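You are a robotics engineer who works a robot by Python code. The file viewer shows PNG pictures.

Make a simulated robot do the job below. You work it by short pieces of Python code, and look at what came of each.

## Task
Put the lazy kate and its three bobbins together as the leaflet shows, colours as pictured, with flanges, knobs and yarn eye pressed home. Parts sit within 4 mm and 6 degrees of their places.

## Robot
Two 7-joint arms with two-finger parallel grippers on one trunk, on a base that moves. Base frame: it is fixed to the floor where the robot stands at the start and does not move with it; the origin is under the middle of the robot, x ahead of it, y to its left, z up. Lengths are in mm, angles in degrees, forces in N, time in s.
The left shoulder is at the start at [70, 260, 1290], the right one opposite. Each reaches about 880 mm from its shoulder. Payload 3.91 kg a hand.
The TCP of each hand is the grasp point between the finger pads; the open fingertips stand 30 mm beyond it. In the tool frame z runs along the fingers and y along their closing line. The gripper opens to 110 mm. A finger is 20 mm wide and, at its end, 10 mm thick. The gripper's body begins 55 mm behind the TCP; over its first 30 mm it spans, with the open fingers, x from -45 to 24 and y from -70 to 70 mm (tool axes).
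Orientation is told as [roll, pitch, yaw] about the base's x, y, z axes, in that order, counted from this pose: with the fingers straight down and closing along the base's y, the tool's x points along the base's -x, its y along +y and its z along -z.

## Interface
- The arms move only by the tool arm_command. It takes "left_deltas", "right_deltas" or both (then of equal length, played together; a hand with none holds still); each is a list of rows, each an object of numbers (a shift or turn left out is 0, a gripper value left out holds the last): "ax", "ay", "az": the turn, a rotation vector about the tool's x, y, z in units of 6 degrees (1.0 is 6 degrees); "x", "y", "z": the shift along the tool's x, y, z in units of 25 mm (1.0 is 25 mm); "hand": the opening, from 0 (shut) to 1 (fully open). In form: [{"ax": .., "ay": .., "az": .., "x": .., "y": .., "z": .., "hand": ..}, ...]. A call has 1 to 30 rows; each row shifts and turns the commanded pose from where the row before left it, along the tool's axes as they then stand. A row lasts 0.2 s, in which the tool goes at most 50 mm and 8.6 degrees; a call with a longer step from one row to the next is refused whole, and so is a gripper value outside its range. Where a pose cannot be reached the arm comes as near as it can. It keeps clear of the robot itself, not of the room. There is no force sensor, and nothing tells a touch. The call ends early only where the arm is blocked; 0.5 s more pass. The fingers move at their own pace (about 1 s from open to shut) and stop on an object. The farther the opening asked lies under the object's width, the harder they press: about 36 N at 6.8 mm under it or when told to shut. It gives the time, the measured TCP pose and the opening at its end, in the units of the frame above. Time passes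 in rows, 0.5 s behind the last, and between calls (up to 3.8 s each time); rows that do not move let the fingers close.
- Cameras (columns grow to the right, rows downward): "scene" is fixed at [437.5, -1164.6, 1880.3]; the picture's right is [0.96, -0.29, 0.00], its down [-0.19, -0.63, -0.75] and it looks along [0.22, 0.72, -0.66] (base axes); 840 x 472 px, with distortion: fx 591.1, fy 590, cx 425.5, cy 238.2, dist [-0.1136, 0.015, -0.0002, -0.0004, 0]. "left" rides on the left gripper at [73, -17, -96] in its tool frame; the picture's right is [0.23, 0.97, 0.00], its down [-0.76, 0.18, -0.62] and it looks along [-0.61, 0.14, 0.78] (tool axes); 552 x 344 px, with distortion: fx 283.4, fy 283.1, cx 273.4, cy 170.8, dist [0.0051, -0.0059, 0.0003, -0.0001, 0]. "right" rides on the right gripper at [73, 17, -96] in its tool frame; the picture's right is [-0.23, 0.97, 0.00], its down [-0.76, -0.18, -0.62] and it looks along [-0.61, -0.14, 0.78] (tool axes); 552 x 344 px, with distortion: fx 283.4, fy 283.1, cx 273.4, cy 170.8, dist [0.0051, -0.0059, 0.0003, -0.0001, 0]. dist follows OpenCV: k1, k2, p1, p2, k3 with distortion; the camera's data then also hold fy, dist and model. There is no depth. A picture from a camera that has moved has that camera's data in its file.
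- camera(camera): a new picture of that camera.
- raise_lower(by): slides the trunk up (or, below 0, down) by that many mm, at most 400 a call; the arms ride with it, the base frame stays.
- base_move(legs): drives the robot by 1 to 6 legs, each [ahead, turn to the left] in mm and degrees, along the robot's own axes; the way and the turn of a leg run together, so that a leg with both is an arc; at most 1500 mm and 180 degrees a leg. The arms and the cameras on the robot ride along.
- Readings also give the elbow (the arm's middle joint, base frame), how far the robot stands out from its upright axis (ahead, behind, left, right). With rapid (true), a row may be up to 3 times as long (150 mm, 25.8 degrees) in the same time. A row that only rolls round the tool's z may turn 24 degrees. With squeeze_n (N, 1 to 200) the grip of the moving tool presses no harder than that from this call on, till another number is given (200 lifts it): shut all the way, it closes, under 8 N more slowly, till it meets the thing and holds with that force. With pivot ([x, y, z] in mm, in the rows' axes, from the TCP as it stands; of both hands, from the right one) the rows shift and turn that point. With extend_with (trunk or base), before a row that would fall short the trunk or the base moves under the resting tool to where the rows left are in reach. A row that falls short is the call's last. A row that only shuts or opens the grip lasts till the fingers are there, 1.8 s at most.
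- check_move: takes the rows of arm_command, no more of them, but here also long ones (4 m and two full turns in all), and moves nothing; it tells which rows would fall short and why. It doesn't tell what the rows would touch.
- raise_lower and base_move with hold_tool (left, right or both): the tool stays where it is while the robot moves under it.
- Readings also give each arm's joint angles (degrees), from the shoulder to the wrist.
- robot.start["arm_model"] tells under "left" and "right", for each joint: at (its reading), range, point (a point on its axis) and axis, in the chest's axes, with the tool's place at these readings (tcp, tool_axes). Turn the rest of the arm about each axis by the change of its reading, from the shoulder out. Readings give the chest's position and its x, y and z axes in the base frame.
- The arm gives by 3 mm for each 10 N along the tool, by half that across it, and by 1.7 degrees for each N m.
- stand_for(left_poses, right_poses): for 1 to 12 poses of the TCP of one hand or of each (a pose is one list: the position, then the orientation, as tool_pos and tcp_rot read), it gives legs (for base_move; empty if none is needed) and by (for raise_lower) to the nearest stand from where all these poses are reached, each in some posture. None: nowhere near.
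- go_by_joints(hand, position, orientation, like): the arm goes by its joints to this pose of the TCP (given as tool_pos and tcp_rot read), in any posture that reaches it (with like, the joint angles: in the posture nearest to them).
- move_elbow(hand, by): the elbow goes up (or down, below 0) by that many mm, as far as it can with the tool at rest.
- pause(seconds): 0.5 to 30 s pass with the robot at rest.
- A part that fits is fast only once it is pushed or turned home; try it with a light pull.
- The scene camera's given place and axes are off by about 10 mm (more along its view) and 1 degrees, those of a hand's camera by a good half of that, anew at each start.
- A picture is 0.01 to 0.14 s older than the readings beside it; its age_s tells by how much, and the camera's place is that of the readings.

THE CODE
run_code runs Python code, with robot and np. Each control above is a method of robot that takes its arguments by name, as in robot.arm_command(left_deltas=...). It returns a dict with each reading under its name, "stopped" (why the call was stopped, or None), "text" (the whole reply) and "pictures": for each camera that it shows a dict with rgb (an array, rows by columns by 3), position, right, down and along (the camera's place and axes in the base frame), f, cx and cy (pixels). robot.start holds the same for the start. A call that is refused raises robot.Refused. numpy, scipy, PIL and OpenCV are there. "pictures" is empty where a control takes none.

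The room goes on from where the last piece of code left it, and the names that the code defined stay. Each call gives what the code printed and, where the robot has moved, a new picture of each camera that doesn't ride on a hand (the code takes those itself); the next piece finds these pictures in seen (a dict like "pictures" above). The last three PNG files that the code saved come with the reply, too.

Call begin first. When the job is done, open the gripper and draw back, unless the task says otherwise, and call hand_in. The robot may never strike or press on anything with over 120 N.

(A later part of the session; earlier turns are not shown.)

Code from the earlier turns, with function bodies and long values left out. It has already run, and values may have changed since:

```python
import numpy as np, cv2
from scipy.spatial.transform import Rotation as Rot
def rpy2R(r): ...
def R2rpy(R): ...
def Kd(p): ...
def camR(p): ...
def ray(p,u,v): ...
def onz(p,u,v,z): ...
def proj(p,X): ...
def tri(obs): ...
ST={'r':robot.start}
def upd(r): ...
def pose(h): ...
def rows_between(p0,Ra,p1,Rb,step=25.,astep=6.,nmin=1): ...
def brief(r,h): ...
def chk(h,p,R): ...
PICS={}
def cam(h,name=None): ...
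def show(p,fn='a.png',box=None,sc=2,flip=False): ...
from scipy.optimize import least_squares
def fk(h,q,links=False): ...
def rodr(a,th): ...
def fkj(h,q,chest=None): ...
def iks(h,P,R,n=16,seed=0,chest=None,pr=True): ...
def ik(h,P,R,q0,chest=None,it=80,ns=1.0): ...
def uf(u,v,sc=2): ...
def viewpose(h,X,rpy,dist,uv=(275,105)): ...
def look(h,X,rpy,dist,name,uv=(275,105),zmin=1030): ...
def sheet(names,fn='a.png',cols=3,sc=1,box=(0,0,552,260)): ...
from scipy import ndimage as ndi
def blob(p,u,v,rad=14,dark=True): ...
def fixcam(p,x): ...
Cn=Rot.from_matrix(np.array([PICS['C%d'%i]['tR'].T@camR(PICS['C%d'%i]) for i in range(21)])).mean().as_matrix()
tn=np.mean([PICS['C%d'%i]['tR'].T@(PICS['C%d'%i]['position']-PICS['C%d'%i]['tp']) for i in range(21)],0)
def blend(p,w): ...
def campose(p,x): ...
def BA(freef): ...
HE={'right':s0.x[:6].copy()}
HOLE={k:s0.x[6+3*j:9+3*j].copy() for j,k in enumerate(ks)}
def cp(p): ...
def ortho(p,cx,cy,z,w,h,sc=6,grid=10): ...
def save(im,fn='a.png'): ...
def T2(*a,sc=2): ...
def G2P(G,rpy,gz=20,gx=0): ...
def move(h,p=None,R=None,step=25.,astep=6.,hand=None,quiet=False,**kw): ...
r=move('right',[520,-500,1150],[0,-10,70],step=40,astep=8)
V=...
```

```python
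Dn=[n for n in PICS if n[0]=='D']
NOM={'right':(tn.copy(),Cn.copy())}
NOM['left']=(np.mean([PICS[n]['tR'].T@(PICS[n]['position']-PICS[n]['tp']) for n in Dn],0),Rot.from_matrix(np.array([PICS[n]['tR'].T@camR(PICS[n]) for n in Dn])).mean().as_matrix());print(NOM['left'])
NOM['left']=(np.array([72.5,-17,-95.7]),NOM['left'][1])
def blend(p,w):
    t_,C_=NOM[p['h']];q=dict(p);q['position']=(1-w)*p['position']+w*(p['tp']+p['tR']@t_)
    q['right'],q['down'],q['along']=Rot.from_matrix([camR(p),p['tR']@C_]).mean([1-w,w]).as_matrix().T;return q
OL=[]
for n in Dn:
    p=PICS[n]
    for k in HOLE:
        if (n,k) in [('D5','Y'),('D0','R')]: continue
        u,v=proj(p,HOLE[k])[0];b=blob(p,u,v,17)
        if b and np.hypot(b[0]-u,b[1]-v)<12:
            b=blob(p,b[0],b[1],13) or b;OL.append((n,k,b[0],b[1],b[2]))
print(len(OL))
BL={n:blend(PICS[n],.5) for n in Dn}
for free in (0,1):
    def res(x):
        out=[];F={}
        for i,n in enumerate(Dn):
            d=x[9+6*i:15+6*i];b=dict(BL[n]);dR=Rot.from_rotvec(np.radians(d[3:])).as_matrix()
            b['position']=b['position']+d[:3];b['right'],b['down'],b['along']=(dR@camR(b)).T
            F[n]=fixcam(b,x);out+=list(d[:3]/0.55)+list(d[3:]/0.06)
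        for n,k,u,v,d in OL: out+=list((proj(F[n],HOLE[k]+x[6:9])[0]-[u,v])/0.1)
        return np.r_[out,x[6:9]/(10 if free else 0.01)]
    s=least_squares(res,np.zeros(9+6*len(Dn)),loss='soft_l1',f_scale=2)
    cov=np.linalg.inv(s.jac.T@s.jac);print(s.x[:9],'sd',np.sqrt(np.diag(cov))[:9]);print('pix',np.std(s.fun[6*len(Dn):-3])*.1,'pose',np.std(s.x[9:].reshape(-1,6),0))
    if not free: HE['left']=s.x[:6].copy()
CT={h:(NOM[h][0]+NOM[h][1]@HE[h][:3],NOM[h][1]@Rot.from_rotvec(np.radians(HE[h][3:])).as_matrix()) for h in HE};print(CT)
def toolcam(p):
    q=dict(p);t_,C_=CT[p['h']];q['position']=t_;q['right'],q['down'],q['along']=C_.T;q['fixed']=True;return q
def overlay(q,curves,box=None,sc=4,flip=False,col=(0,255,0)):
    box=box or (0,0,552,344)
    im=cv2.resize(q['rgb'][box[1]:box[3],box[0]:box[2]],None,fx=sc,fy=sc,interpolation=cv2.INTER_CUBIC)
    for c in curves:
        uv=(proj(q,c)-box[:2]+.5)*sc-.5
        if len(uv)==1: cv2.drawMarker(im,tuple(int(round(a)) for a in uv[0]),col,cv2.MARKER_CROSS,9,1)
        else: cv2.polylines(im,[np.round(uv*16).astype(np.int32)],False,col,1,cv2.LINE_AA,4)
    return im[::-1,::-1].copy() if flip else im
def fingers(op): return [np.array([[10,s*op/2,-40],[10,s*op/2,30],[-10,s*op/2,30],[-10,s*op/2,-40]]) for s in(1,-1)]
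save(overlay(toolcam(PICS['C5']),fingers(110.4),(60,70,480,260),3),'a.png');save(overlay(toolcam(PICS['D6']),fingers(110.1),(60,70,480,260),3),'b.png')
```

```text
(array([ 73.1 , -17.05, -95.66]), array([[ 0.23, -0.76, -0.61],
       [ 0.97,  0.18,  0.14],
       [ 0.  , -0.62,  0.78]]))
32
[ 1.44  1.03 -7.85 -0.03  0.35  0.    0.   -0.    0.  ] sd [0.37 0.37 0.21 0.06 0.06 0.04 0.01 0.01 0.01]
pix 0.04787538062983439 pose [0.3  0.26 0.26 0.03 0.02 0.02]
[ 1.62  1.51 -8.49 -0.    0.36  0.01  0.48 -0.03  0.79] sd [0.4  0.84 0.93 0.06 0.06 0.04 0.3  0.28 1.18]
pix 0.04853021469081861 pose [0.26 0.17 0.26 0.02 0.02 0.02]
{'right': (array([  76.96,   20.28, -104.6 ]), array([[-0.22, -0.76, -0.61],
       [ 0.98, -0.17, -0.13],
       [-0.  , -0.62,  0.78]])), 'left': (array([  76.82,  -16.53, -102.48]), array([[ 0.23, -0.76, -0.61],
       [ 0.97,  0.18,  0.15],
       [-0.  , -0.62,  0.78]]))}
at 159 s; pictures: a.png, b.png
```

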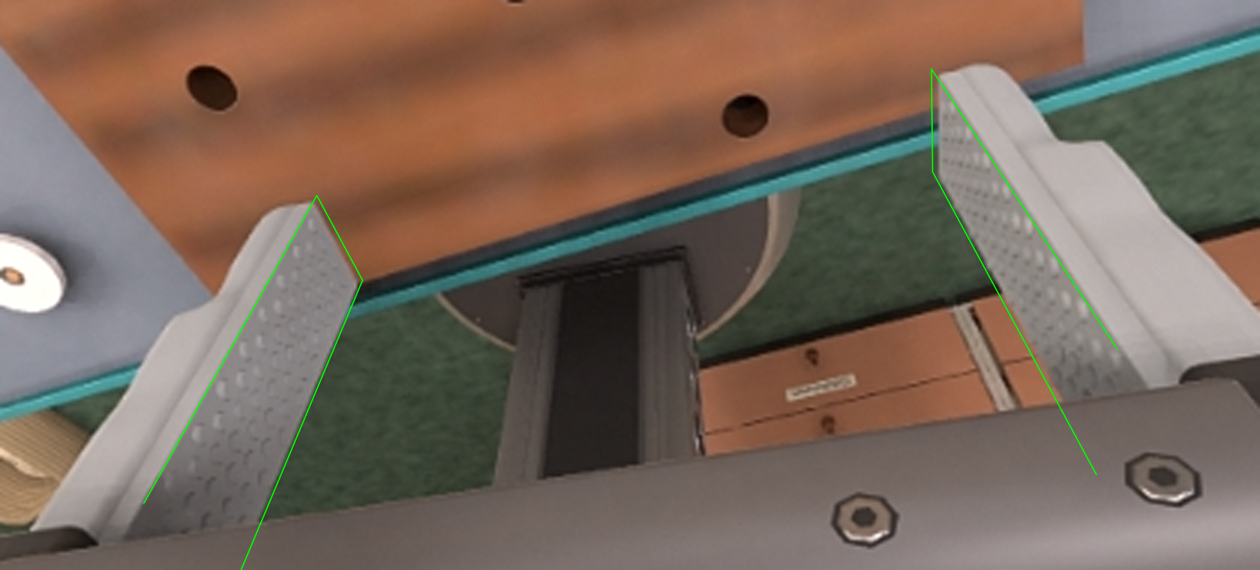

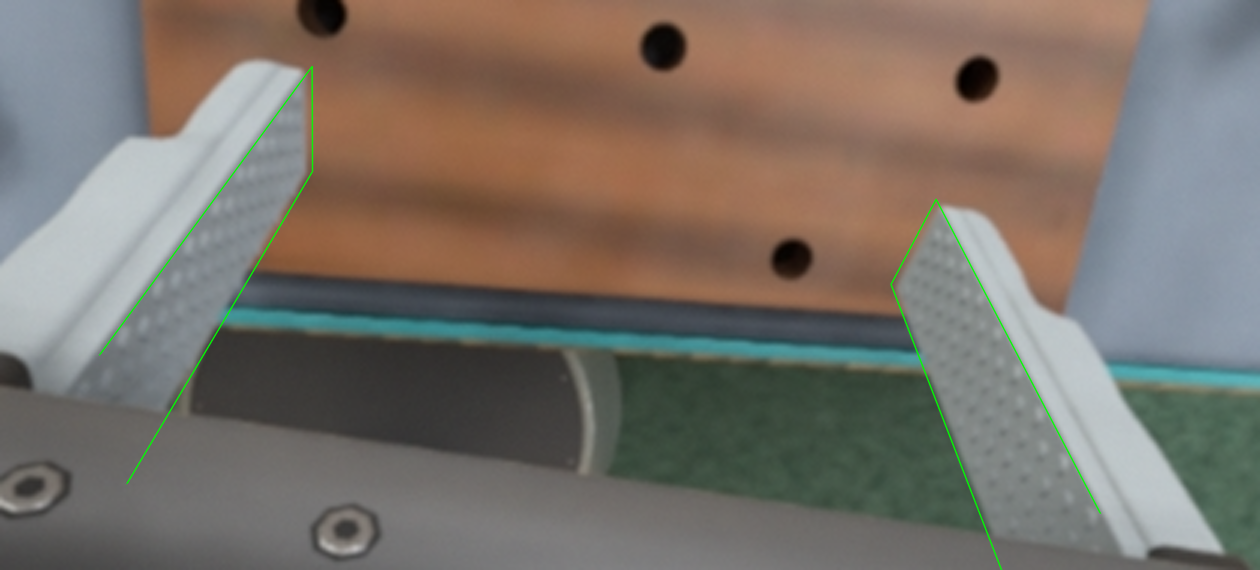

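```python
def locate(p,lm=None,sig=0.1,pr=False):
    """refine camera pose from hole landmarks"""
    q=cp(p);lm=lm or list(HOLE);ob=[]
    for k in lm:
        u,v=proj(q,HOLE[k])[0]
        c=(HOLE[k]-q['position'])@camR(q);rad=int(7.3*283/c[2]*1.35+4)
        b=blob(q,u,v,rad)
        if b and np.hypot(b[0]-u,b[1]-v)<4:
            th=np.linspace(0,2*np.pi,48,endpoint=False);cc=proj(q,HOLE[k]+7.28*np.c_[np.cos(th),np.sin(th),0*th]).astype(np.float32)
            M=cv2.moments(cc);off=np.array([M['m10'],M['m01']])/M['m00']-[u,v];dd=2*np.sqrt(M['m00']/np.pi)
            if abs(b[2]/dd-1)<0.08: ob.append((k,b[0]-off[0],b[1]-off[1]))
    def mk(d):
        b=dict(q);dR=Rot.from_rotvec(np.radians(d[3:])).as_matrix();b['position']=q['position']+d[:3];b['right'],b['down'],b['along']=(dR@camR(q)).T;return b
    def res(d):
        b=mk(d);return np.r_[d[:3]/0.6,d[3:]/0.06,np.concatenate([(proj(b,HOLE[k])[0]-[u,v])/sig for k,u,v in ob]+[[]])]
    s=least_squares(res,np.zeros(6));b=mk(s.x);b['nlm']=len(ob)
    if pr: print('locate',[o[0] for o in ob],s.x,'res',np.abs(s.fun[6:]).max()*sig if ob else None)
    return b
def tcp_of(q):
    t_,C_=CT[q['h']];R=camR(q)@C_.T;return q['position']-R@t_,R
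def step(h,d,n=1,R=None,**kw):
    P,Rr=pose(h);dl=Rr.T@np.array(d,float)/25/n
    return upd(robot.arm_command(**{h+'_deltas':[dict(x=float(dl[0]),y=float(dl[1]),z=float(dl[2])) for i in range(n)]},**kw))
prev=None
for d in [(0,0,0),(0,0,0),(0,0,0),(0.5,0,0),(0.5,0,0),(0,0.5,0),(0,-1,0),(-2,0,0),(0,0,-5),(0,0,-10),(0,0,15),(0,0,0)]:
    r=step('left',d);q=locate(cam('left'));P,R=tcp_of(q)
    print(d,'vis',P,R2rpy(R),'step',P-prev if prev is not None else '', 'read',r['left_tool_pos'],q['nlm']);prev=P
```

```text
(0, 0, 0) vis [ 578.45  -34.7  1051.36] [ -0.03 -19.99 -89.83] step  read [577.9, -35.9, 1051.7] 2
(0, 0, 0) vis [ 578.45  -34.4  1051.36] [  0.02 -20.   -89.87] step [0.   0.29 0.  ] read [577.9, -35.8, 1051.8] 2
(0, 0, 0) vis [ 578.46  -34.55 1051.36] [  0.02 -20.   -89.88] step [ 0.01 -0.15  0.  ] read [577.9, -35.8, 1051.8] 2
(0.5, 0, 0) vis [ 578.43  -34.54 1051.4 ] [  0.02 -20.   -89.88] step [-0.03  0.01  0.03] read [577.9, -35.8, 1051.8] 2
(0.5, 0, 0) vis [ 579.8   -34.24 1051.34] [  0.03 -20.   -89.89] step [ 1.37  0.3  -0.06] read [580.6, -34.9, 1051.9] 2
(0, 0.5, 0) vis [ 579.8   -34.16 1051.26] [  0.02 -20.   -89.87] step [-0.    0.08 -0.08] read [580.6, -34.9, 1051.8] 2
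(0, -1, 0) vis [ 579.65  -35.34 1050.92] [  0.01 -20.02 -89.92] step [-0.14 -1.18 -0.34] read [580.9, -35.8, 1051.9] 2
(-2, 0, 0) vis [ 577.98  -35.15 1050.93] [ -0.02 -19.99 -89.85] step [-1.67  0.19  0.02] read [578.4, -35.9, 1051.5] 2
(0, 0, -5) vis [ 578.29  -35.55 1044.9 ] [ -0.21 -20.02 -89.82] step [ 0.31 -0.4  -6.03] read [578.7, -36.2, 1045.8] 2
(0, 0, -10) vis [ 577.63  -35.67 1035.68] [ -0.06 -20.01 -89.85] step [-0.66 -0.12 -9.22] read [577.6, -36.4, 1036.0] 2
(0, 0, 15) vis [ 577.74  -34.64 1051.05] [  0.01 -19.97 -89.78] step [ 0.11  1.03 15.37] read [578.0, -36.1, 1051.2] 2
(0, 0, 0) vis [ 577.86  -34.85 1050.83] [ -0.   -19.97 -89.81] step [ 0.12 -0.21 -0.21] read [578.3, -36.2, 1051.0] 2
at 163 s; pictures: scene
```

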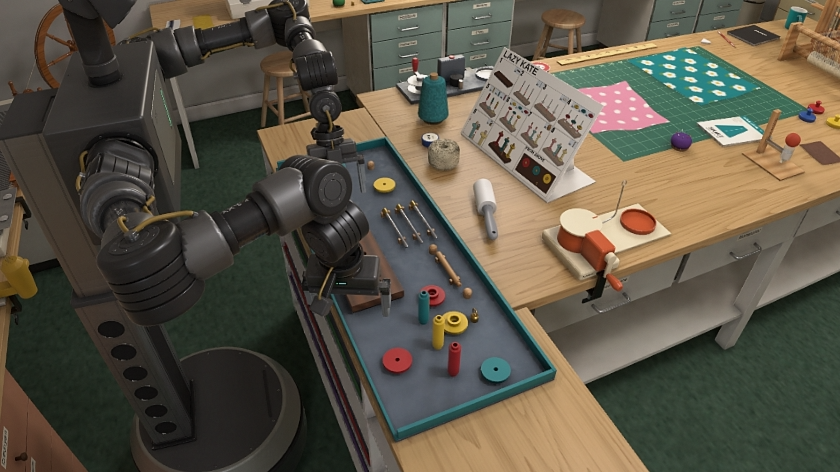

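```python
def hp(im,s1=4,s2=30):
    g=im.astype(np.float32).mean(2);g=cv2.GaussianBlur(g,(0,0),s1)-cv2.GaussianBlur(g,(0,0),s2);return g/g.std()
for (a,b,cx,cy,w,h) in [('W1','W2',650,150,90,70),('P3','P4',830,-470,50,40),('P1','P2',720,-220,70,50),('S1','S3',680,-120,60,30)]:
    zs=np.arange(876,896,1.);sc_=[(hp(ortho(a,cx,cy,z,w,h,3,0),4,20)*hp(ortho(b,cx,cy,z,w,h,3,0),4,20)).mean() for z in zs];print(a,b,zs[np.argmax(sc_)],round(max(sc_),2))
save(np.hstack([ortho('S1',750,-50,902,200,130,4.5),]),'a.png');save(ortho('S2',750,-50,902,200,130,4.5),'b.png')
show(PICS['W2'],'c.png',box=(0,30,100,140),sc=9,flip=True)
```

```text
W1 W2 881.0 0.92
code30:3: RuntimeWarning: invalid value encountered in divide
  g=im.astype(np.float32).mean(2);g=cv2.GaussianBlur(g,(0,0),s1)-cv2.GaussianBlur(g,(0,0),s2);return g/g.std()
P3 P4 876.0 nan
P1 P2 888.0 0.49
S1 S3 884.0 0.45
at 163 s; pictures: a.png, b.png, c.png
```

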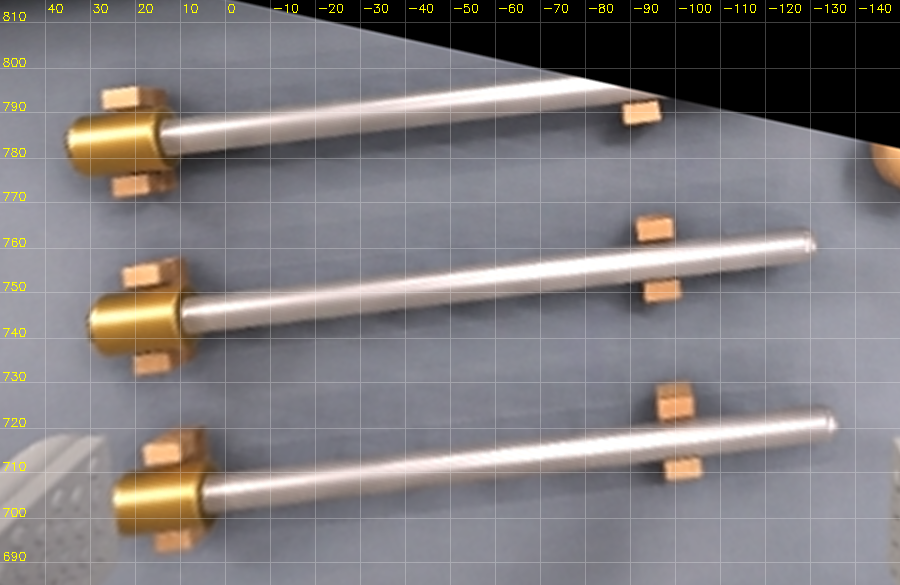

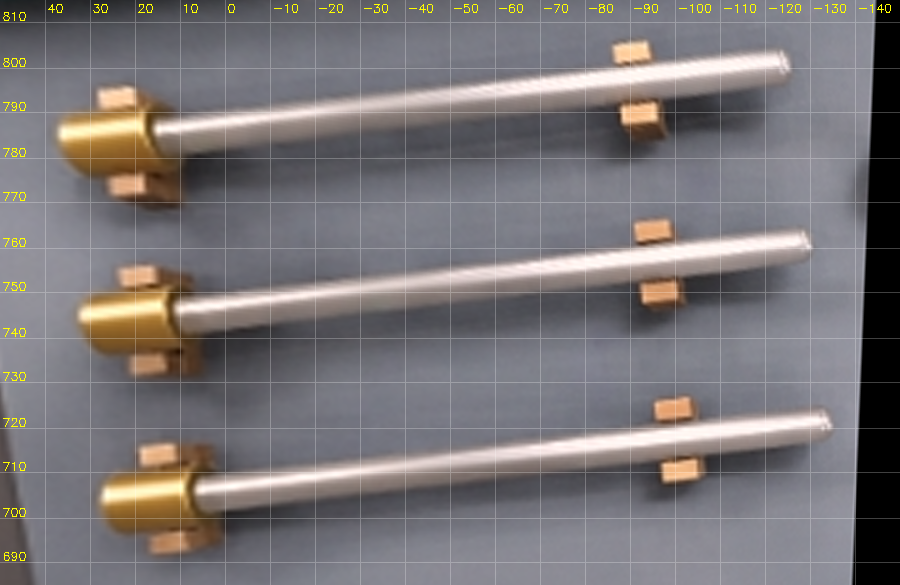

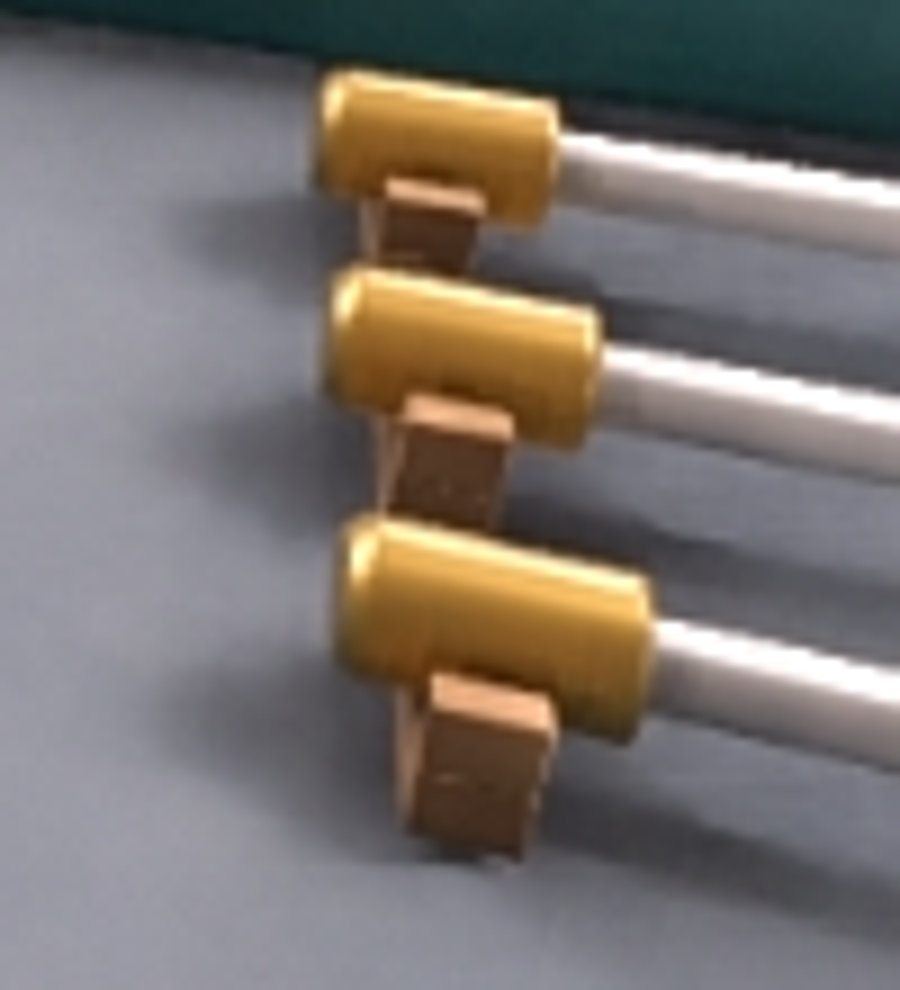

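```python
def unit(v): v=np.array(v,float);return v/np.linalg.norm(v)
def frame(q,P,a):
    d=q['position']-P;d=d-a*(d@a);D=np.linalg.norm(d);e1=d/D;return e1,np.cross(a,e1),D
def sil(q,P,a,r,s0,s1,n=14,sides=(1,-1)):
    e1,e2,D=frame(q,P,a);c=min(r/D,.99);s=np.sqrt(1-c*c);t=np.linspace(s0,s1,n)[:,None]
    return [P+a*t+r*(c*e1+sg*s*e2) for sg in sides]
def circ(q,P,a,r,s,side='all',n=36,cut=8):
    e1,e2,D=frame(q,P,a);t0=np.degrees(np.arccos(min(r/D,.99)))
    th=np.radians({'all':np.linspace(0,360,n,endpoint=False),'near':np.linspace(-t0+cut,t0-cut,n//2),'far':np.linspace(t0+cut,360-t0-cut,n//2)}[side])[:,None]
    return [P+a*s+r*(np.cos(th)*e1+np.sin(th)*e2)]
def handboxes(P,R,op,m=1.5):
    B=[]
    for sg in(1,-1):
        for (z0,z1,t) in((0,30,10),(-56,4,17)):
            y=sorted([sg*(op/2+0.3),sg*(op/2+t+m)]);B.append((P,R,np.array([-10-m,y[0],z0]),np.array([10+m,y[1],z1+m])))
    B.append((P,R,np.array([-45,-70,-130.]),np.array([24+m,70,-53.])))
    return B
def hidden(q,X):
    o=q['position'];h=np.zeros(len(X),bool)
    for P,R,lo,hi in q.get('boxes',[]):
        a=(o-P)@R;d=(X-o)@R+1e-12;t1=(lo-a)/d;t2=(hi-a)/d
        tn_=np.minimum(t1,t2).max(1);tf=np.maximum(t1,t2).min(1);h|=(tn_<tf)&(tn_<1)&(tf>0)
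    return h
def cam(h,name=None):
    p=robot.camera(camera=h)['pictures'][h]
    if h!='scene':
        p['tp'],p['tR']=pose(h);p['h']=h;p['op']=ST['r'][h+'_opening']
        p['boxes']=sum([handboxes(*pose(g),ST['r'][g+'_opening']) for g in('left','right')],[])
    if name: PICS[name]=p
    return p
for n,p in PICS.items():
    if 'tp' in p and 'boxes' not in p: p['boxes']=handboxes(p['tp'],p['tR'],110);p['op']=110
def edges(q,curves,w,thr=6,feat=None):
    X=np.vstack(curves);uv=proj(q,X);N=[];i=0
    for c in curves:
        u=uv[i:i+len(c)];i+=len(c);t=np.gradient(u,axis=0);t/=np.linalg.norm(t,axis=1)[:,None]+1e-9;N.append(np.c_[-t[:,1],t[:,0]])
    N=np.vstack(N);Tn=np.c_[N[:,1],-N[:,0]];ts=np.arange(-w-1,w+1.01,0.25)
    img=q['rgb'].astype(np.float32) if feat is None else feat(q['rgb'].astype(np.float32))
    if img.ndim==2: img=img[...,None]
    prof=0
    for o in(-.7,0,.7):
        pts=uv[:,None]+N[:,None]*ts[None,:,None]+o*Tn[:,None]
        pr=cv2.remap(img,pts[...,0].astype(np.float32),pts[...,1].astype(np.float32),cv2.INTER_CUBIC,borderMode=cv2.BORDER_REPLICATE)
        prof=prof+pr.reshape(len(uv),len(ts),-1)/3
    g=np.linalg.norm(ndi.gaussian_filter1d(prof,2,axis=1,order=1,mode='nearest'),axis=2)*4
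    gw=g*np.exp(-0.5*(ts/(1.2*w))**2);gw[:,:4]=0;gw[:,-4:]=0
    k=gw.argmax(1).clip(3,len(ts)-4);ii=np.arange(len(k))
    for _ in range(2): k=(k+np.argmax([g[ii,k-1],g[ii,k],g[ii,k+1]],0)-1).clip(1,len(ts)-2)
    a,b,c=g[ii,k-1],g[ii,k],g[ii,k+1];dt=np.clip(0.5*(a-c)/(a-2*b+c-1e-9),-1,1)
    t=ts[k]+dt*.25;H_,W_=img.shape[:2]
    ok=(b>thr)&(b>=a)&(b>=c)&(np.abs(t)<w)&(uv[:,0]>2)&(uv[:,0]<W_-3)&(uv[:,1]>2)&(uv[:,1]<H_-3)&~hidden(q,X)
    return uv+N*t[:,None],N,ok
def fit(qs,build,x0,sig,ws=(4,2.5,1.5),thr=6,pr=True,feat=None,pix=0.4):
    x0=np.array(x0,float);x=x0.copy();sig=np.array(sig,float)
    for w in ws:
        E=[edges(q,build(x,q),w,thr,feat) for q in qs]
        def res(x):
            return np.concatenate([(((proj(q,np.vstack(build(x,q)))-e)*N).sum(1)[ok])/pix for q,(e,N,ok) in zip(qs,E)]+[(x-x0)/sig])
        s=least_squares(res,x,loss='cauchy',f_scale=max(1,w/2),x_scale=np.minimum(sig,1));x=s.x
    r=s.fun[:-len(x)]*pix;sd=np.sqrt(np.diag(np.linalg.pinv(s.jac.T@s.jac)))
    if pr: print('fit',x,'sd',sd,'n',[int(e[2].sum()) for e in E],'mad %.2f'%np.median(np.abs(r)))
    return x
def autobox(q,curves,m=12):
    uv=proj(q,np.vstack(curves));H_,W_=q['rgb'].shape[:2]
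    return (int(np.clip(uv[:,0].min()-m,0,W_-20)),int(np.clip(uv[:,1].min()-m,0,H_-20)),int(np.clip(uv[:,0].max()+m,20,W_)),int(np.clip(uv[:,1].max()+m,20,H_)))
def panel(items,fn='a.png',size=520,cols=3,m=12,flip=True):
    ims=[]
    for q,c in items:
        b=autobox(q,c,m);sc=max(1,min(10,int(size/max(b[2]-b[0],b[3]-b[1]))));im=overlay(q,c,b,sc,flip)[:size,:size]
        o=np.zeros((size,size,3),np.uint8);o[:im.shape[0],:im.shape[1]]=im;ims.append(o)
    cols=min(cols,len(ims))
    while len(ims)%cols: ims.append(np.zeros_like(ims[0]))
    save(np.vstack([np.hstack(ims[i:i+cols]) for i in range(0,len(ims),cols)]),fn)
def dirn(az,el): az,el=np.radians([az,el]);return np.array([np.cos(el)*np.cos(az),np.cos(el)*np.sin(az),np.sin(el)])
def spin_b(x,q):
    a=dirn(x[3],x[4]);P=np.array(x[:3])   # P foot bottom, a toward tip
    return sil(q,P,a,x[5],24,112,20)+sil(q,P,a,x[5],132,155,6)+sil(q,P,a,x[6],2.5,18,6)+circ(q,P,a,x[6],20,'all',12)
SP={}
qs=[cp(n) for n in('S1','S2','S3','C4','C14','W2')]
for i,P in enumerate([(702.8,24.5,902),(742.5,29.5,902),(782.3,34.3,902)]):
    SP[i]=fit(qs,spin_b,[*P,-83.4,0,3.9,6.8],[2,1,3,1,1,.5,.5],ws=(3,2,1.5))
panel([(q,spin_b(SP[1],q)) for q in qs])
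```

```text
fit [702.57  23.24 901.58 -83.48   0.78   3.19   6.9 ] sd [0.09 0.15 0.15 0.06 0.13 0.04 0.07] n [72, 70, 59, 68, 64, 25] mad 0.33
fit [742.07  27.5  902.23 -83.36   0.25   3.29   6.81] sd [0.08 0.16 0.15 0.06 0.11 0.04 0.07] n [69, 69, 74, 69, 70, 31] mad 0.28
fit [781.75  32.13 902.37 -83.46   0.47   3.32   6.7 ] sd [0.11 0.15 0.18 0.09 0.16 0.04 0.08] n [60, 72, 70, 24, 69, 33] mad 0.31
at 163 s; pictures: a.png
```

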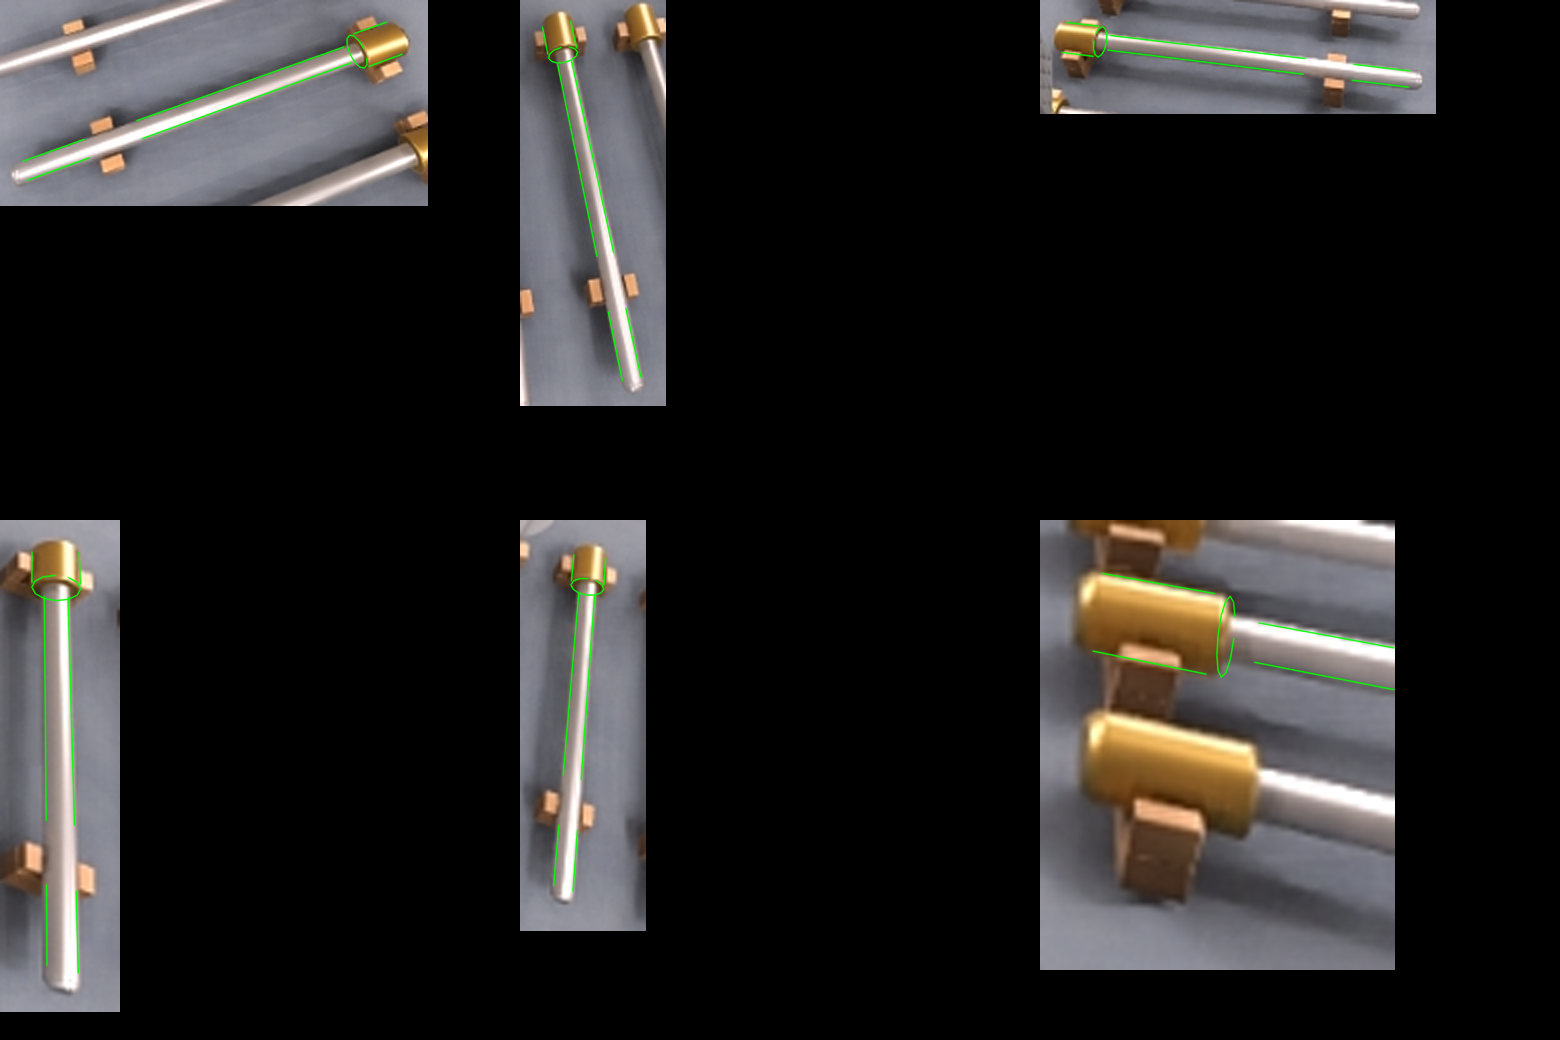

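```python
r=move('left',[500,260,1200],[0,-10,-65],step=35,astep=8)
def spin_grip(i,s=62):
    x=SP[i];G=np.array(x[:3])+dirn(x[3],0)*s;G[2]=902.4;return G
oS=[0,45,-83.4]
for cz in (1180,1220,1260):
    print(cz);iks('right',G2P(spin_grip(2),oS,22),oS,n=8,chest=[100,0,cz,0])
r=upd(robot.raise_lower(by=-90));print(r['chest position'],r['right_tool_pos'],r['left_tool_pos'])
```

```text
left t 166.6 pos [500.0, 261.3, 1200.8] rot [0.0, -9.9, -65.2] open 110.1 stop None
1180
   [  88.    4. -108.   32.  -51.   53. -140.] margin 27 elbow [ 549. -259. 1157.]
   [ 79. -15.  45.  13.  62. -88.  27.] margin 8 elbow [ 538. -182. 1132.]
1220
   [  84.    3. -112.   29.  -44.   56. -139.] margin 26 elbow [ 546. -249. 1171.]
   [ 67.  -8.  42.  16. -52. -88. 127.] margin 14 elbow [ 525. -229. 1091.]
1260
   [  80.    1. -119.   24.  -34.   59. -133.] margin 22 elbow [ 541. -237. 1182.]
   [ 64.  -9.  41.  17. -39. -85. 113.] margin 14 elbow [ 518. -223. 1113.]
[99.7, -0.5, 1198.3] [520.2, -499.0, 1062.8] [498.4, 261.5, 1111.7]
at 168 s; pictures: scene
```

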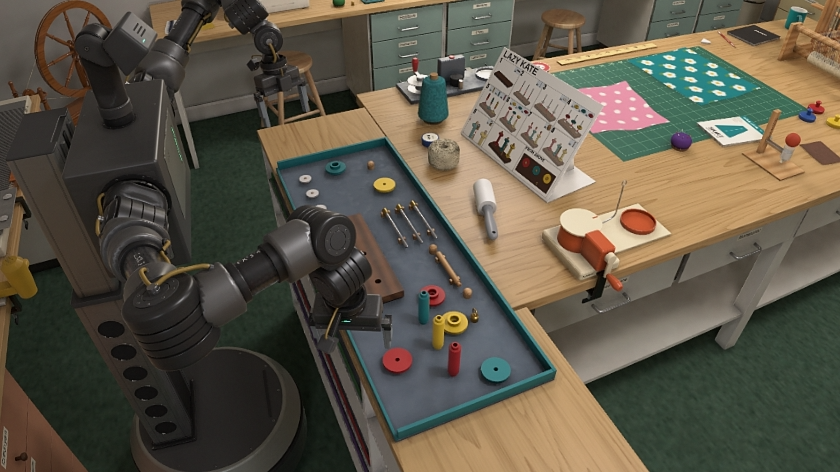

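```python
CMD={}
def sync(h):
    p=cam(h);P,R=tcp_of(cp(p));CMD[h]=[P,R]
def toR(R):
    R=np.array(R,float);return rpy2R(R) if R.shape==(3,) else R
def plan(h,wps,step,astep):
    P,R=CMD[h];rows=[]
    for w in wps:
        P1=P if w[0] is None else np.array(w[0],float);R1=R if w[1] is None else toR(w[1])
        rows+=rows_between(P,R,P1,R1,step,astep);P,R=P1,R1
    return rows,P,R
def go(h,*wps,step=25.,astep=6.,hand=None,check=True,quiet=False,tol=6,resync=True,hold=0,**kw):
    if resync: sync(h)
    if check:
        for f in (1,1.6,2.5,4):
            rows,_,_=plan(h,wps,max(step,30)*f,max(astep,7)*f)
            if len(rows)<=30: break
        t=robot.check_move(**{h+'_deltas':rows})['text']
        if 'every row' not in t: raise RuntimeError(t)
    rows,P,R=plan(h,wps,step,astep);rows+=[dict(x=0.) for i in range(hold)]
    if hand is not None: rows[0]['hand']=float(hand)/110
    for i in range(0,len(rows),30):
        r=upd(robot.arm_command(**{h+'_deltas':rows[i:i+30]},**kw))
        if r['stopped'] or 'short' in r['text']: break
    CMD[h]=[P,R];Pm,Rm=pose(h);e=np.linalg.norm(Pm-P);ea=np.degrees(Rot.from_matrix(Rm@R.T).magnitude())
    if not quiet: print(h,'t',r['t'],Pm,'err',Pm-P,np.array(r[h+'_tcp_rot']),'op',r[h+'_opening'],'q',np.round(r[h+'_joint angles']).astype(int),'elb',np.round(r[h+'_elbow']).astype(int))
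    if r['stopped'] or e>tol or ea>3:
        print(r['text']);sync(h);raise RuntimeError('move short %.1f mm %.1f deg'%(e,ea))
    return r
def rel(h,d,step=10.,**kw):
    kw.setdefault('check',False);return go(h,(CMD[h][0]+np.array(d,float),None),step=step,resync=False,**kw)
def grip(h,op,n=2,**kw):
    r=upd(robot.arm_command(**{h+'_deltas':[dict(hand=float(op)/110)]+[dict(x=0.)]*n},**kw));print(h,'opening',r[h+'_opening'],r['stopped']);return r
Pg=G2P(spin_grip(2),oS,22)
r=go('right',([560,-400,1120],[0,0,90]),([680,-200,1100],[0,10,180]),([760,-120,1060],[0,25,250]),(Pg+[0,0,60],oS),step=35,astep=8,hand=26)
p=cam('right','g');q=cp(p)
x=fit([q],spin_b,SP[2],[2,2,.5,1,.3,.05,.05]);save(overlay(q,spin_b(SP[2],q),(100,0,450,230),3))
```

```text
right t 175.2 [790.4 -45.3 976.2] err [-0.2  -0.38 -1.76] [ -0.3  45.3 -83.6] op 25.7 q [  97   10 -126   50  -16   55 -108] elb [ 545 -300 1227]
fit [781.95  31.18 902.33 -83.53   0.47   3.3    6.71] sd [0.21 0.25 0.5  0.17 0.29 0.04 0.05] n [54] mad 0.16
at 175 s; pictures: scene, a.png
```

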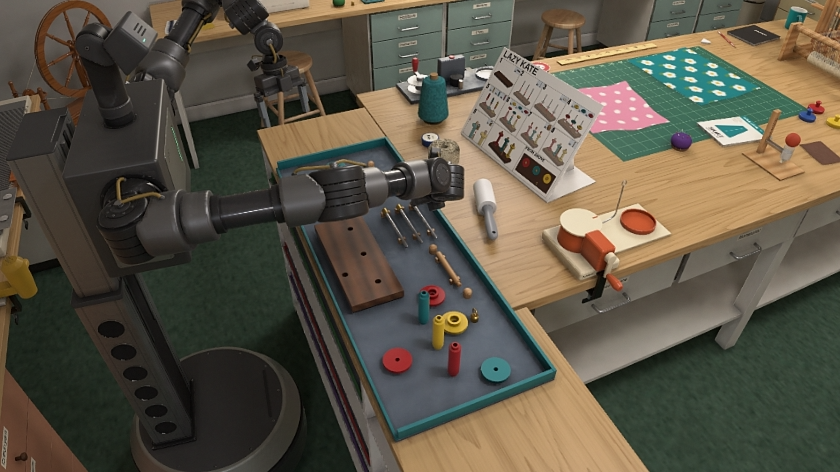

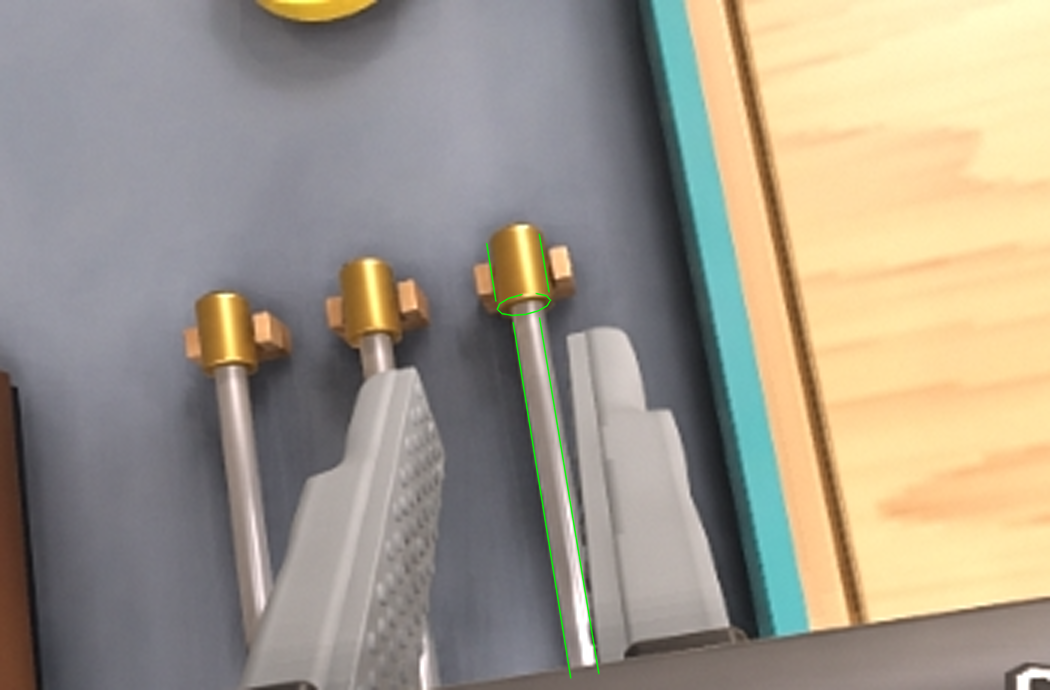

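```python
r=go('right',(Pg+[0,0,12],oS),step=15)
look('left',[800,-80,925],[0,-40,-60],330,'LG',zmin=990)
q=cp('LG');save(overlay(q,[spin_grip(2)[None]],autobox(q,[np.array([[800,-80,925.]])],90),6,True),'b.png')
p=cam('right','g');q=cp(p)
x=fit([q],spin_b,SP[2],[2,2,.5,1,.3,.05,.05]);save(overlay(q,spin_b(SP[2],q),(100,0,450,230),3))
P,R=tcp_of(q);print(P-Pg,R2rpy(R))
```

```text
right t 176.4 [791.6 -44.4 929. ] err [ 1.    0.52 -0.96] [  0.3  45.1 -83.2] op 25.7 q [  92    8 -128   46  -14   55 -110] elb [ 546 -289 1190]
LG [693.5, 65.9, 1039.6] [-0.3, -40.2, -59.8] [104.4, 29.9, -104.2, 103.2, -41.5, 0.1, 106.6]
fit [781.38  31.81 902.36 -83.75   0.41   3.2    6.71] sd [0.21 0.28 0.49 0.16 0.31 0.06 0.05] n [53] mad 0.24
[ 0.44  0.31 12.04] [  0.23  45.07 -83.22]
at 179 s; pictures: scene, b.png, a.png
```

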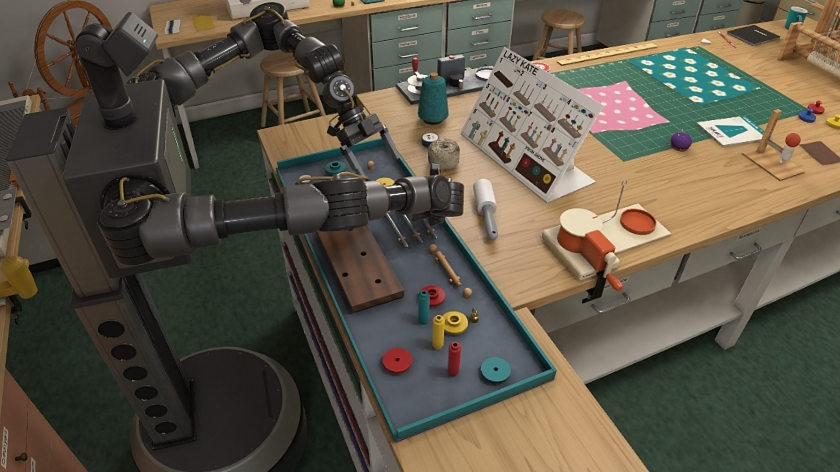

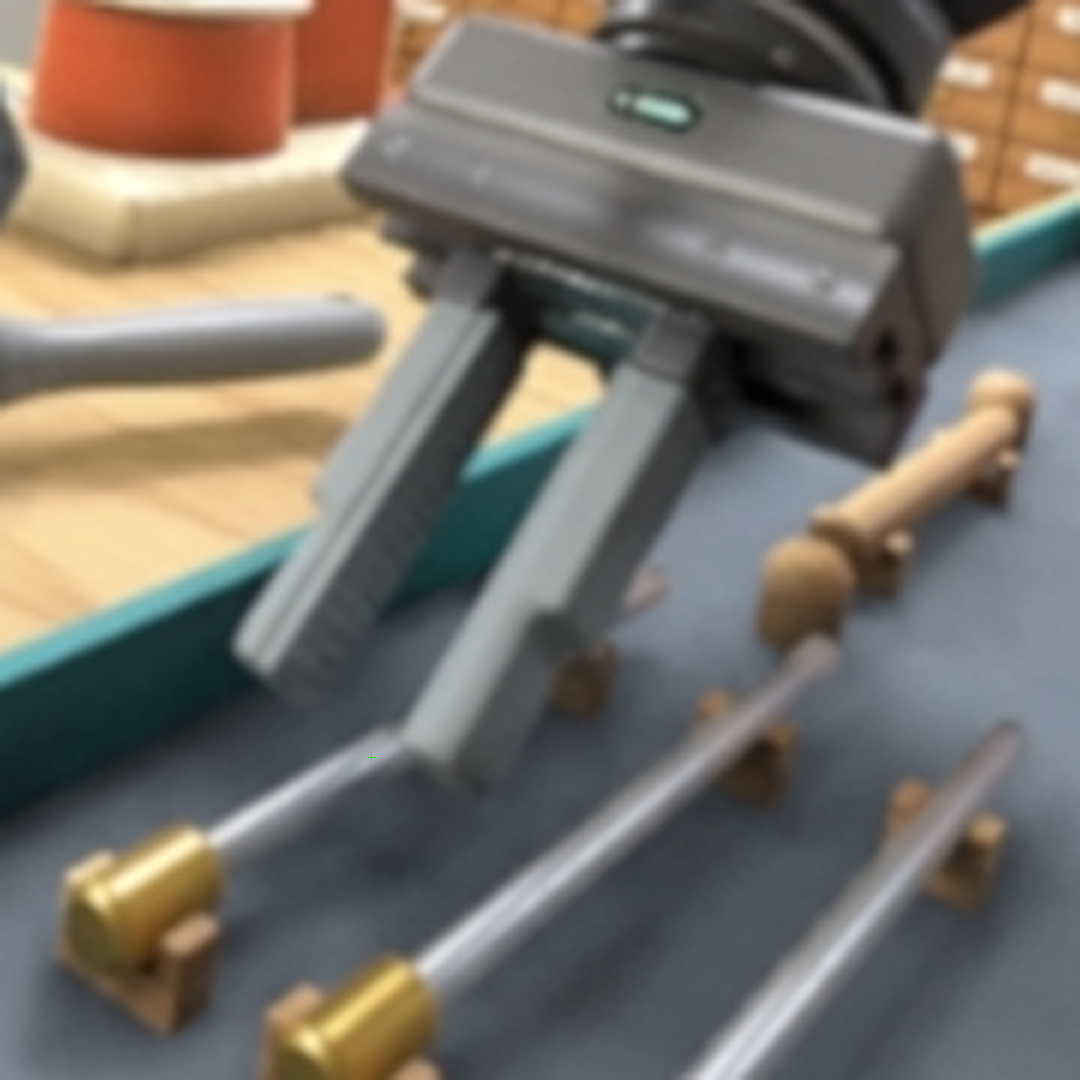

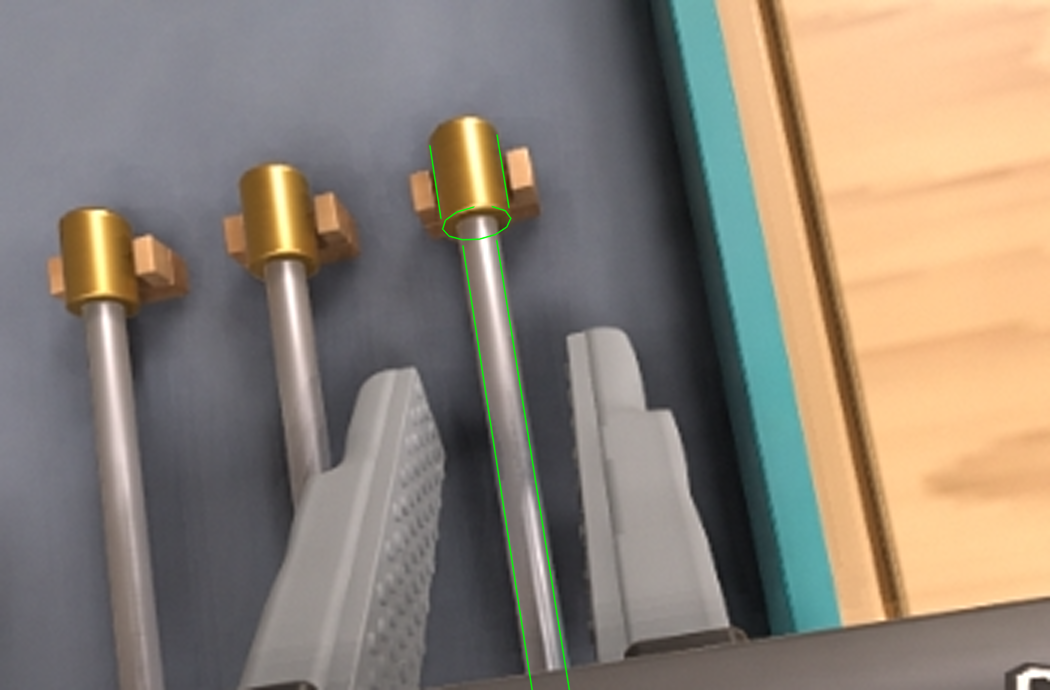

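```python
r=go('right',(Pg+[-0.3,0,0],oS),step=6)
qa=cp(cam('right','pre'));grip('right',0)
qb=cp(cam('right','held0'));P0,R0_=tcp_of(qb);print(P0-Pg,R2rpy(R0_))
r=rel('right',[0,0,15],step=5);r=rel('right',[0,0,45],step=15)
qc=cp(cam('right','held1'));ql=cp(cam('left','l1'))
x=fit([qb],spin_b,SP[2],[2,2,.5,1,.3,.05,.05])
save(np.hstack([overlay(q,[],(180,0,380,230),3) for q in (qa,qb,qc)]));show(ql,'b.png',flip=True)
```

```text
right t 180.0 [792.3 -44.8 918.4] err [2.   0.12 0.44] [ -0.1  44.6 -83.4] op 25.7 q [  91    8 -128   45  -14   55 -110] elb [ 548 -287 1184]
right opening 6.6 None
[0.   0.19 1.8 ] [ -0.06  44.65 -83.44]
right t 182.3 [792.2 -45.9 932. ] err [ 1.9  -0.98 -0.96] [ -0.2  44.7 -83.4] op 6.6 q [  92    8 -128   46  -15   55 -109] elb [ 547 -289 1196]
right t 183.2 [791.3 -46.6 978.4] err [ 1.   -1.68  0.44] [ -0.1  44.7 -83.4] op 6.6 q [  97   10 -127   50  -16   56 -107] elb [ 544 -299 1226]
fit [781.56  31.7  902.32 -83.95   0.44   3.31   6.7 ] sd [0.24 0.29 0.5  0.34 0.3  0.05 0.05] n [31] mad 0.39
at 183 s; pictures: scene, a.png, b.png
```

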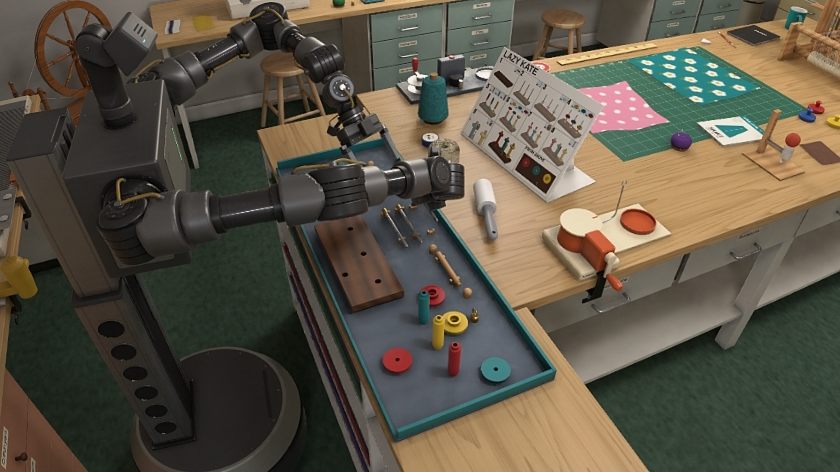

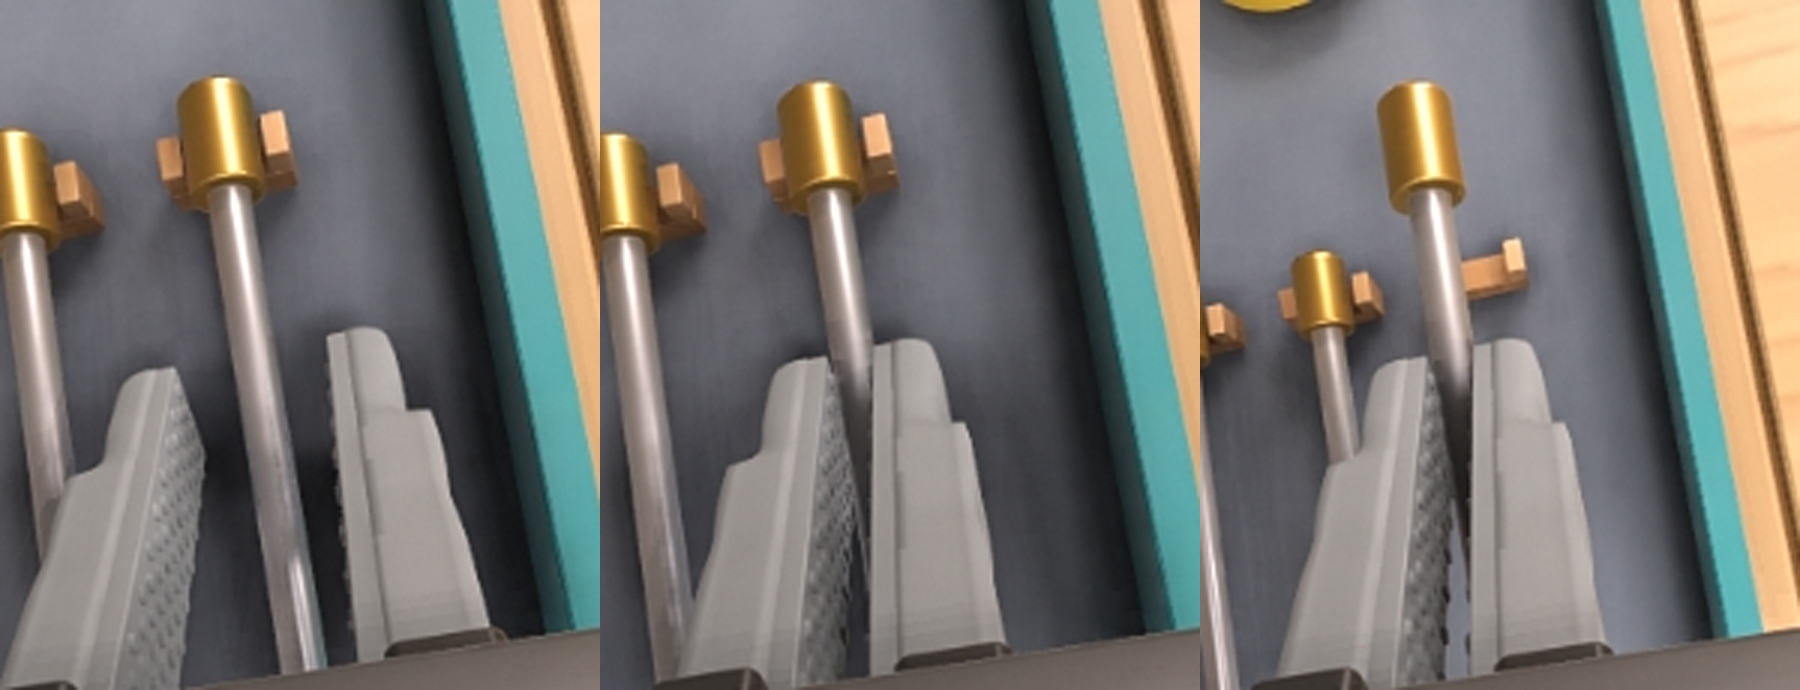

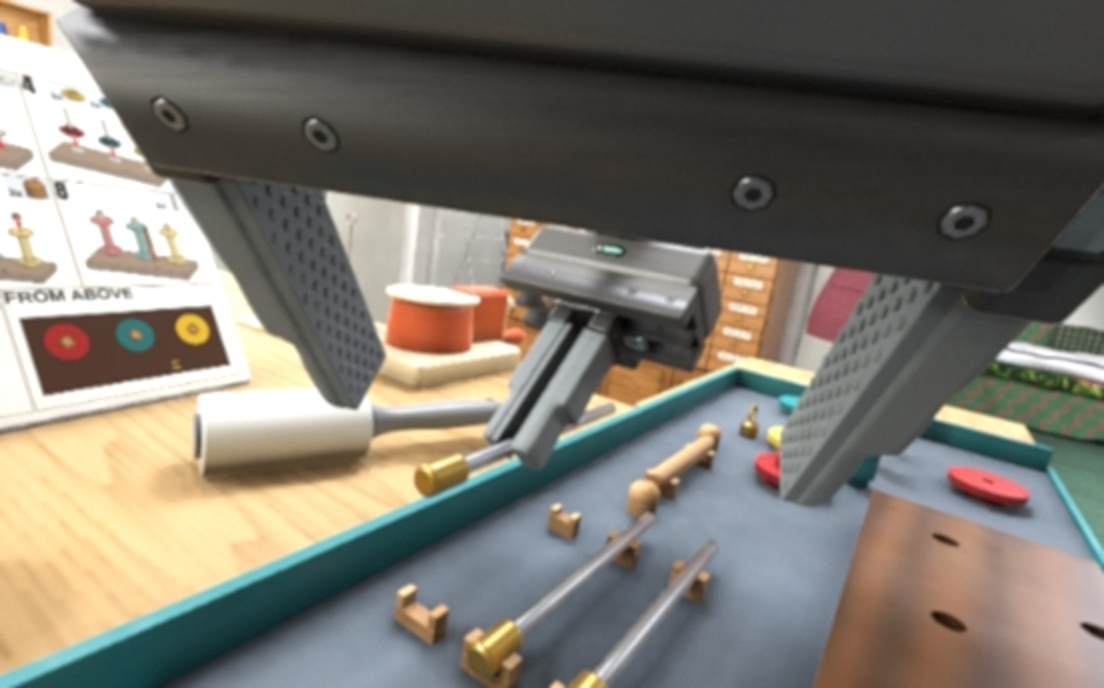

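```python
HELD={}
def sethold(h,P0,R0_,Pw,aw):
    Pt=R0_.T@(np.array(Pw)-P0);at=R0_.T@np.array(aw);HELD[h]=[Pt,at];print('held',Pt,at)
def align(a,b):
    v=np.cross(a,b);s=np.linalg.norm(v)
    return np.eye(3) if s<1e-9 else Rot.from_rotvec(v/s*np.arctan2(s,a@b)).as_matrix()
def place_pose(h,X,rpy,up=(0,0,1)):
    Pt,at=HELD[h];R=toR(rpy);R=align(R@at,unit(up))@R;return np.array(X,float)-R@Pt,R
sethold('right',P0,R0_,x[:3],dirn(x[3],0.2))
r=move('left',[520,200,1080],[0,-25,-55],step=35)
r=upd(robot.raise_lower(by=90));print(r['chest position'])
Pp,Rp=place_pose('right',HOLE['R']+[0,0,25],[0,-45,60]);print(Pp,R2rpy(Rp))
r=go('right',([740,-120,1100],[0,20,250]),([680,-150,1110],[0,0,170]),([620,-130,1100],[0,-15,90]),(Pp+[0,0,40],Rp),(Pp,Rp),step=30,astep=8)
look('left',HOLE['R']+[0,-15,25],[0,-28,-50],270,'LG',zmin=990)
show(cam('right'),'a.png',flip=True);show(PICS['LG'],'b.png',flip=True)
```

```text
held [42.5  -0.18 66.49] [-0.71 -0.01 -0.71]
left t 185.2 pos [520.3, 201.4, 1078.9] rot [0.0, -25.0, -55.0] open 110.1 stop None
[100.8, 0.2, 1286.7]
[ 588.51  -58.71 1017.81] [ -0.78 -45.15  60.55]
right t 194.7 [ 590.5  -59.4 1018.3] err [ 1.99 -0.69  0.49] [ -1.1 -45.2  60.8] op 6.6 q [ 78  37 -92 122 -41 -28  98] elb [ 483 -460 1221]
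LG [522.8, 11.2, 1051.5] [0.2, -27.7, -49.8] [105.7, 10.7, -108.6, 129.6, -57.1, -23.2, 154.9]
at 198 s; pictures: scene, a.png, b.png
```

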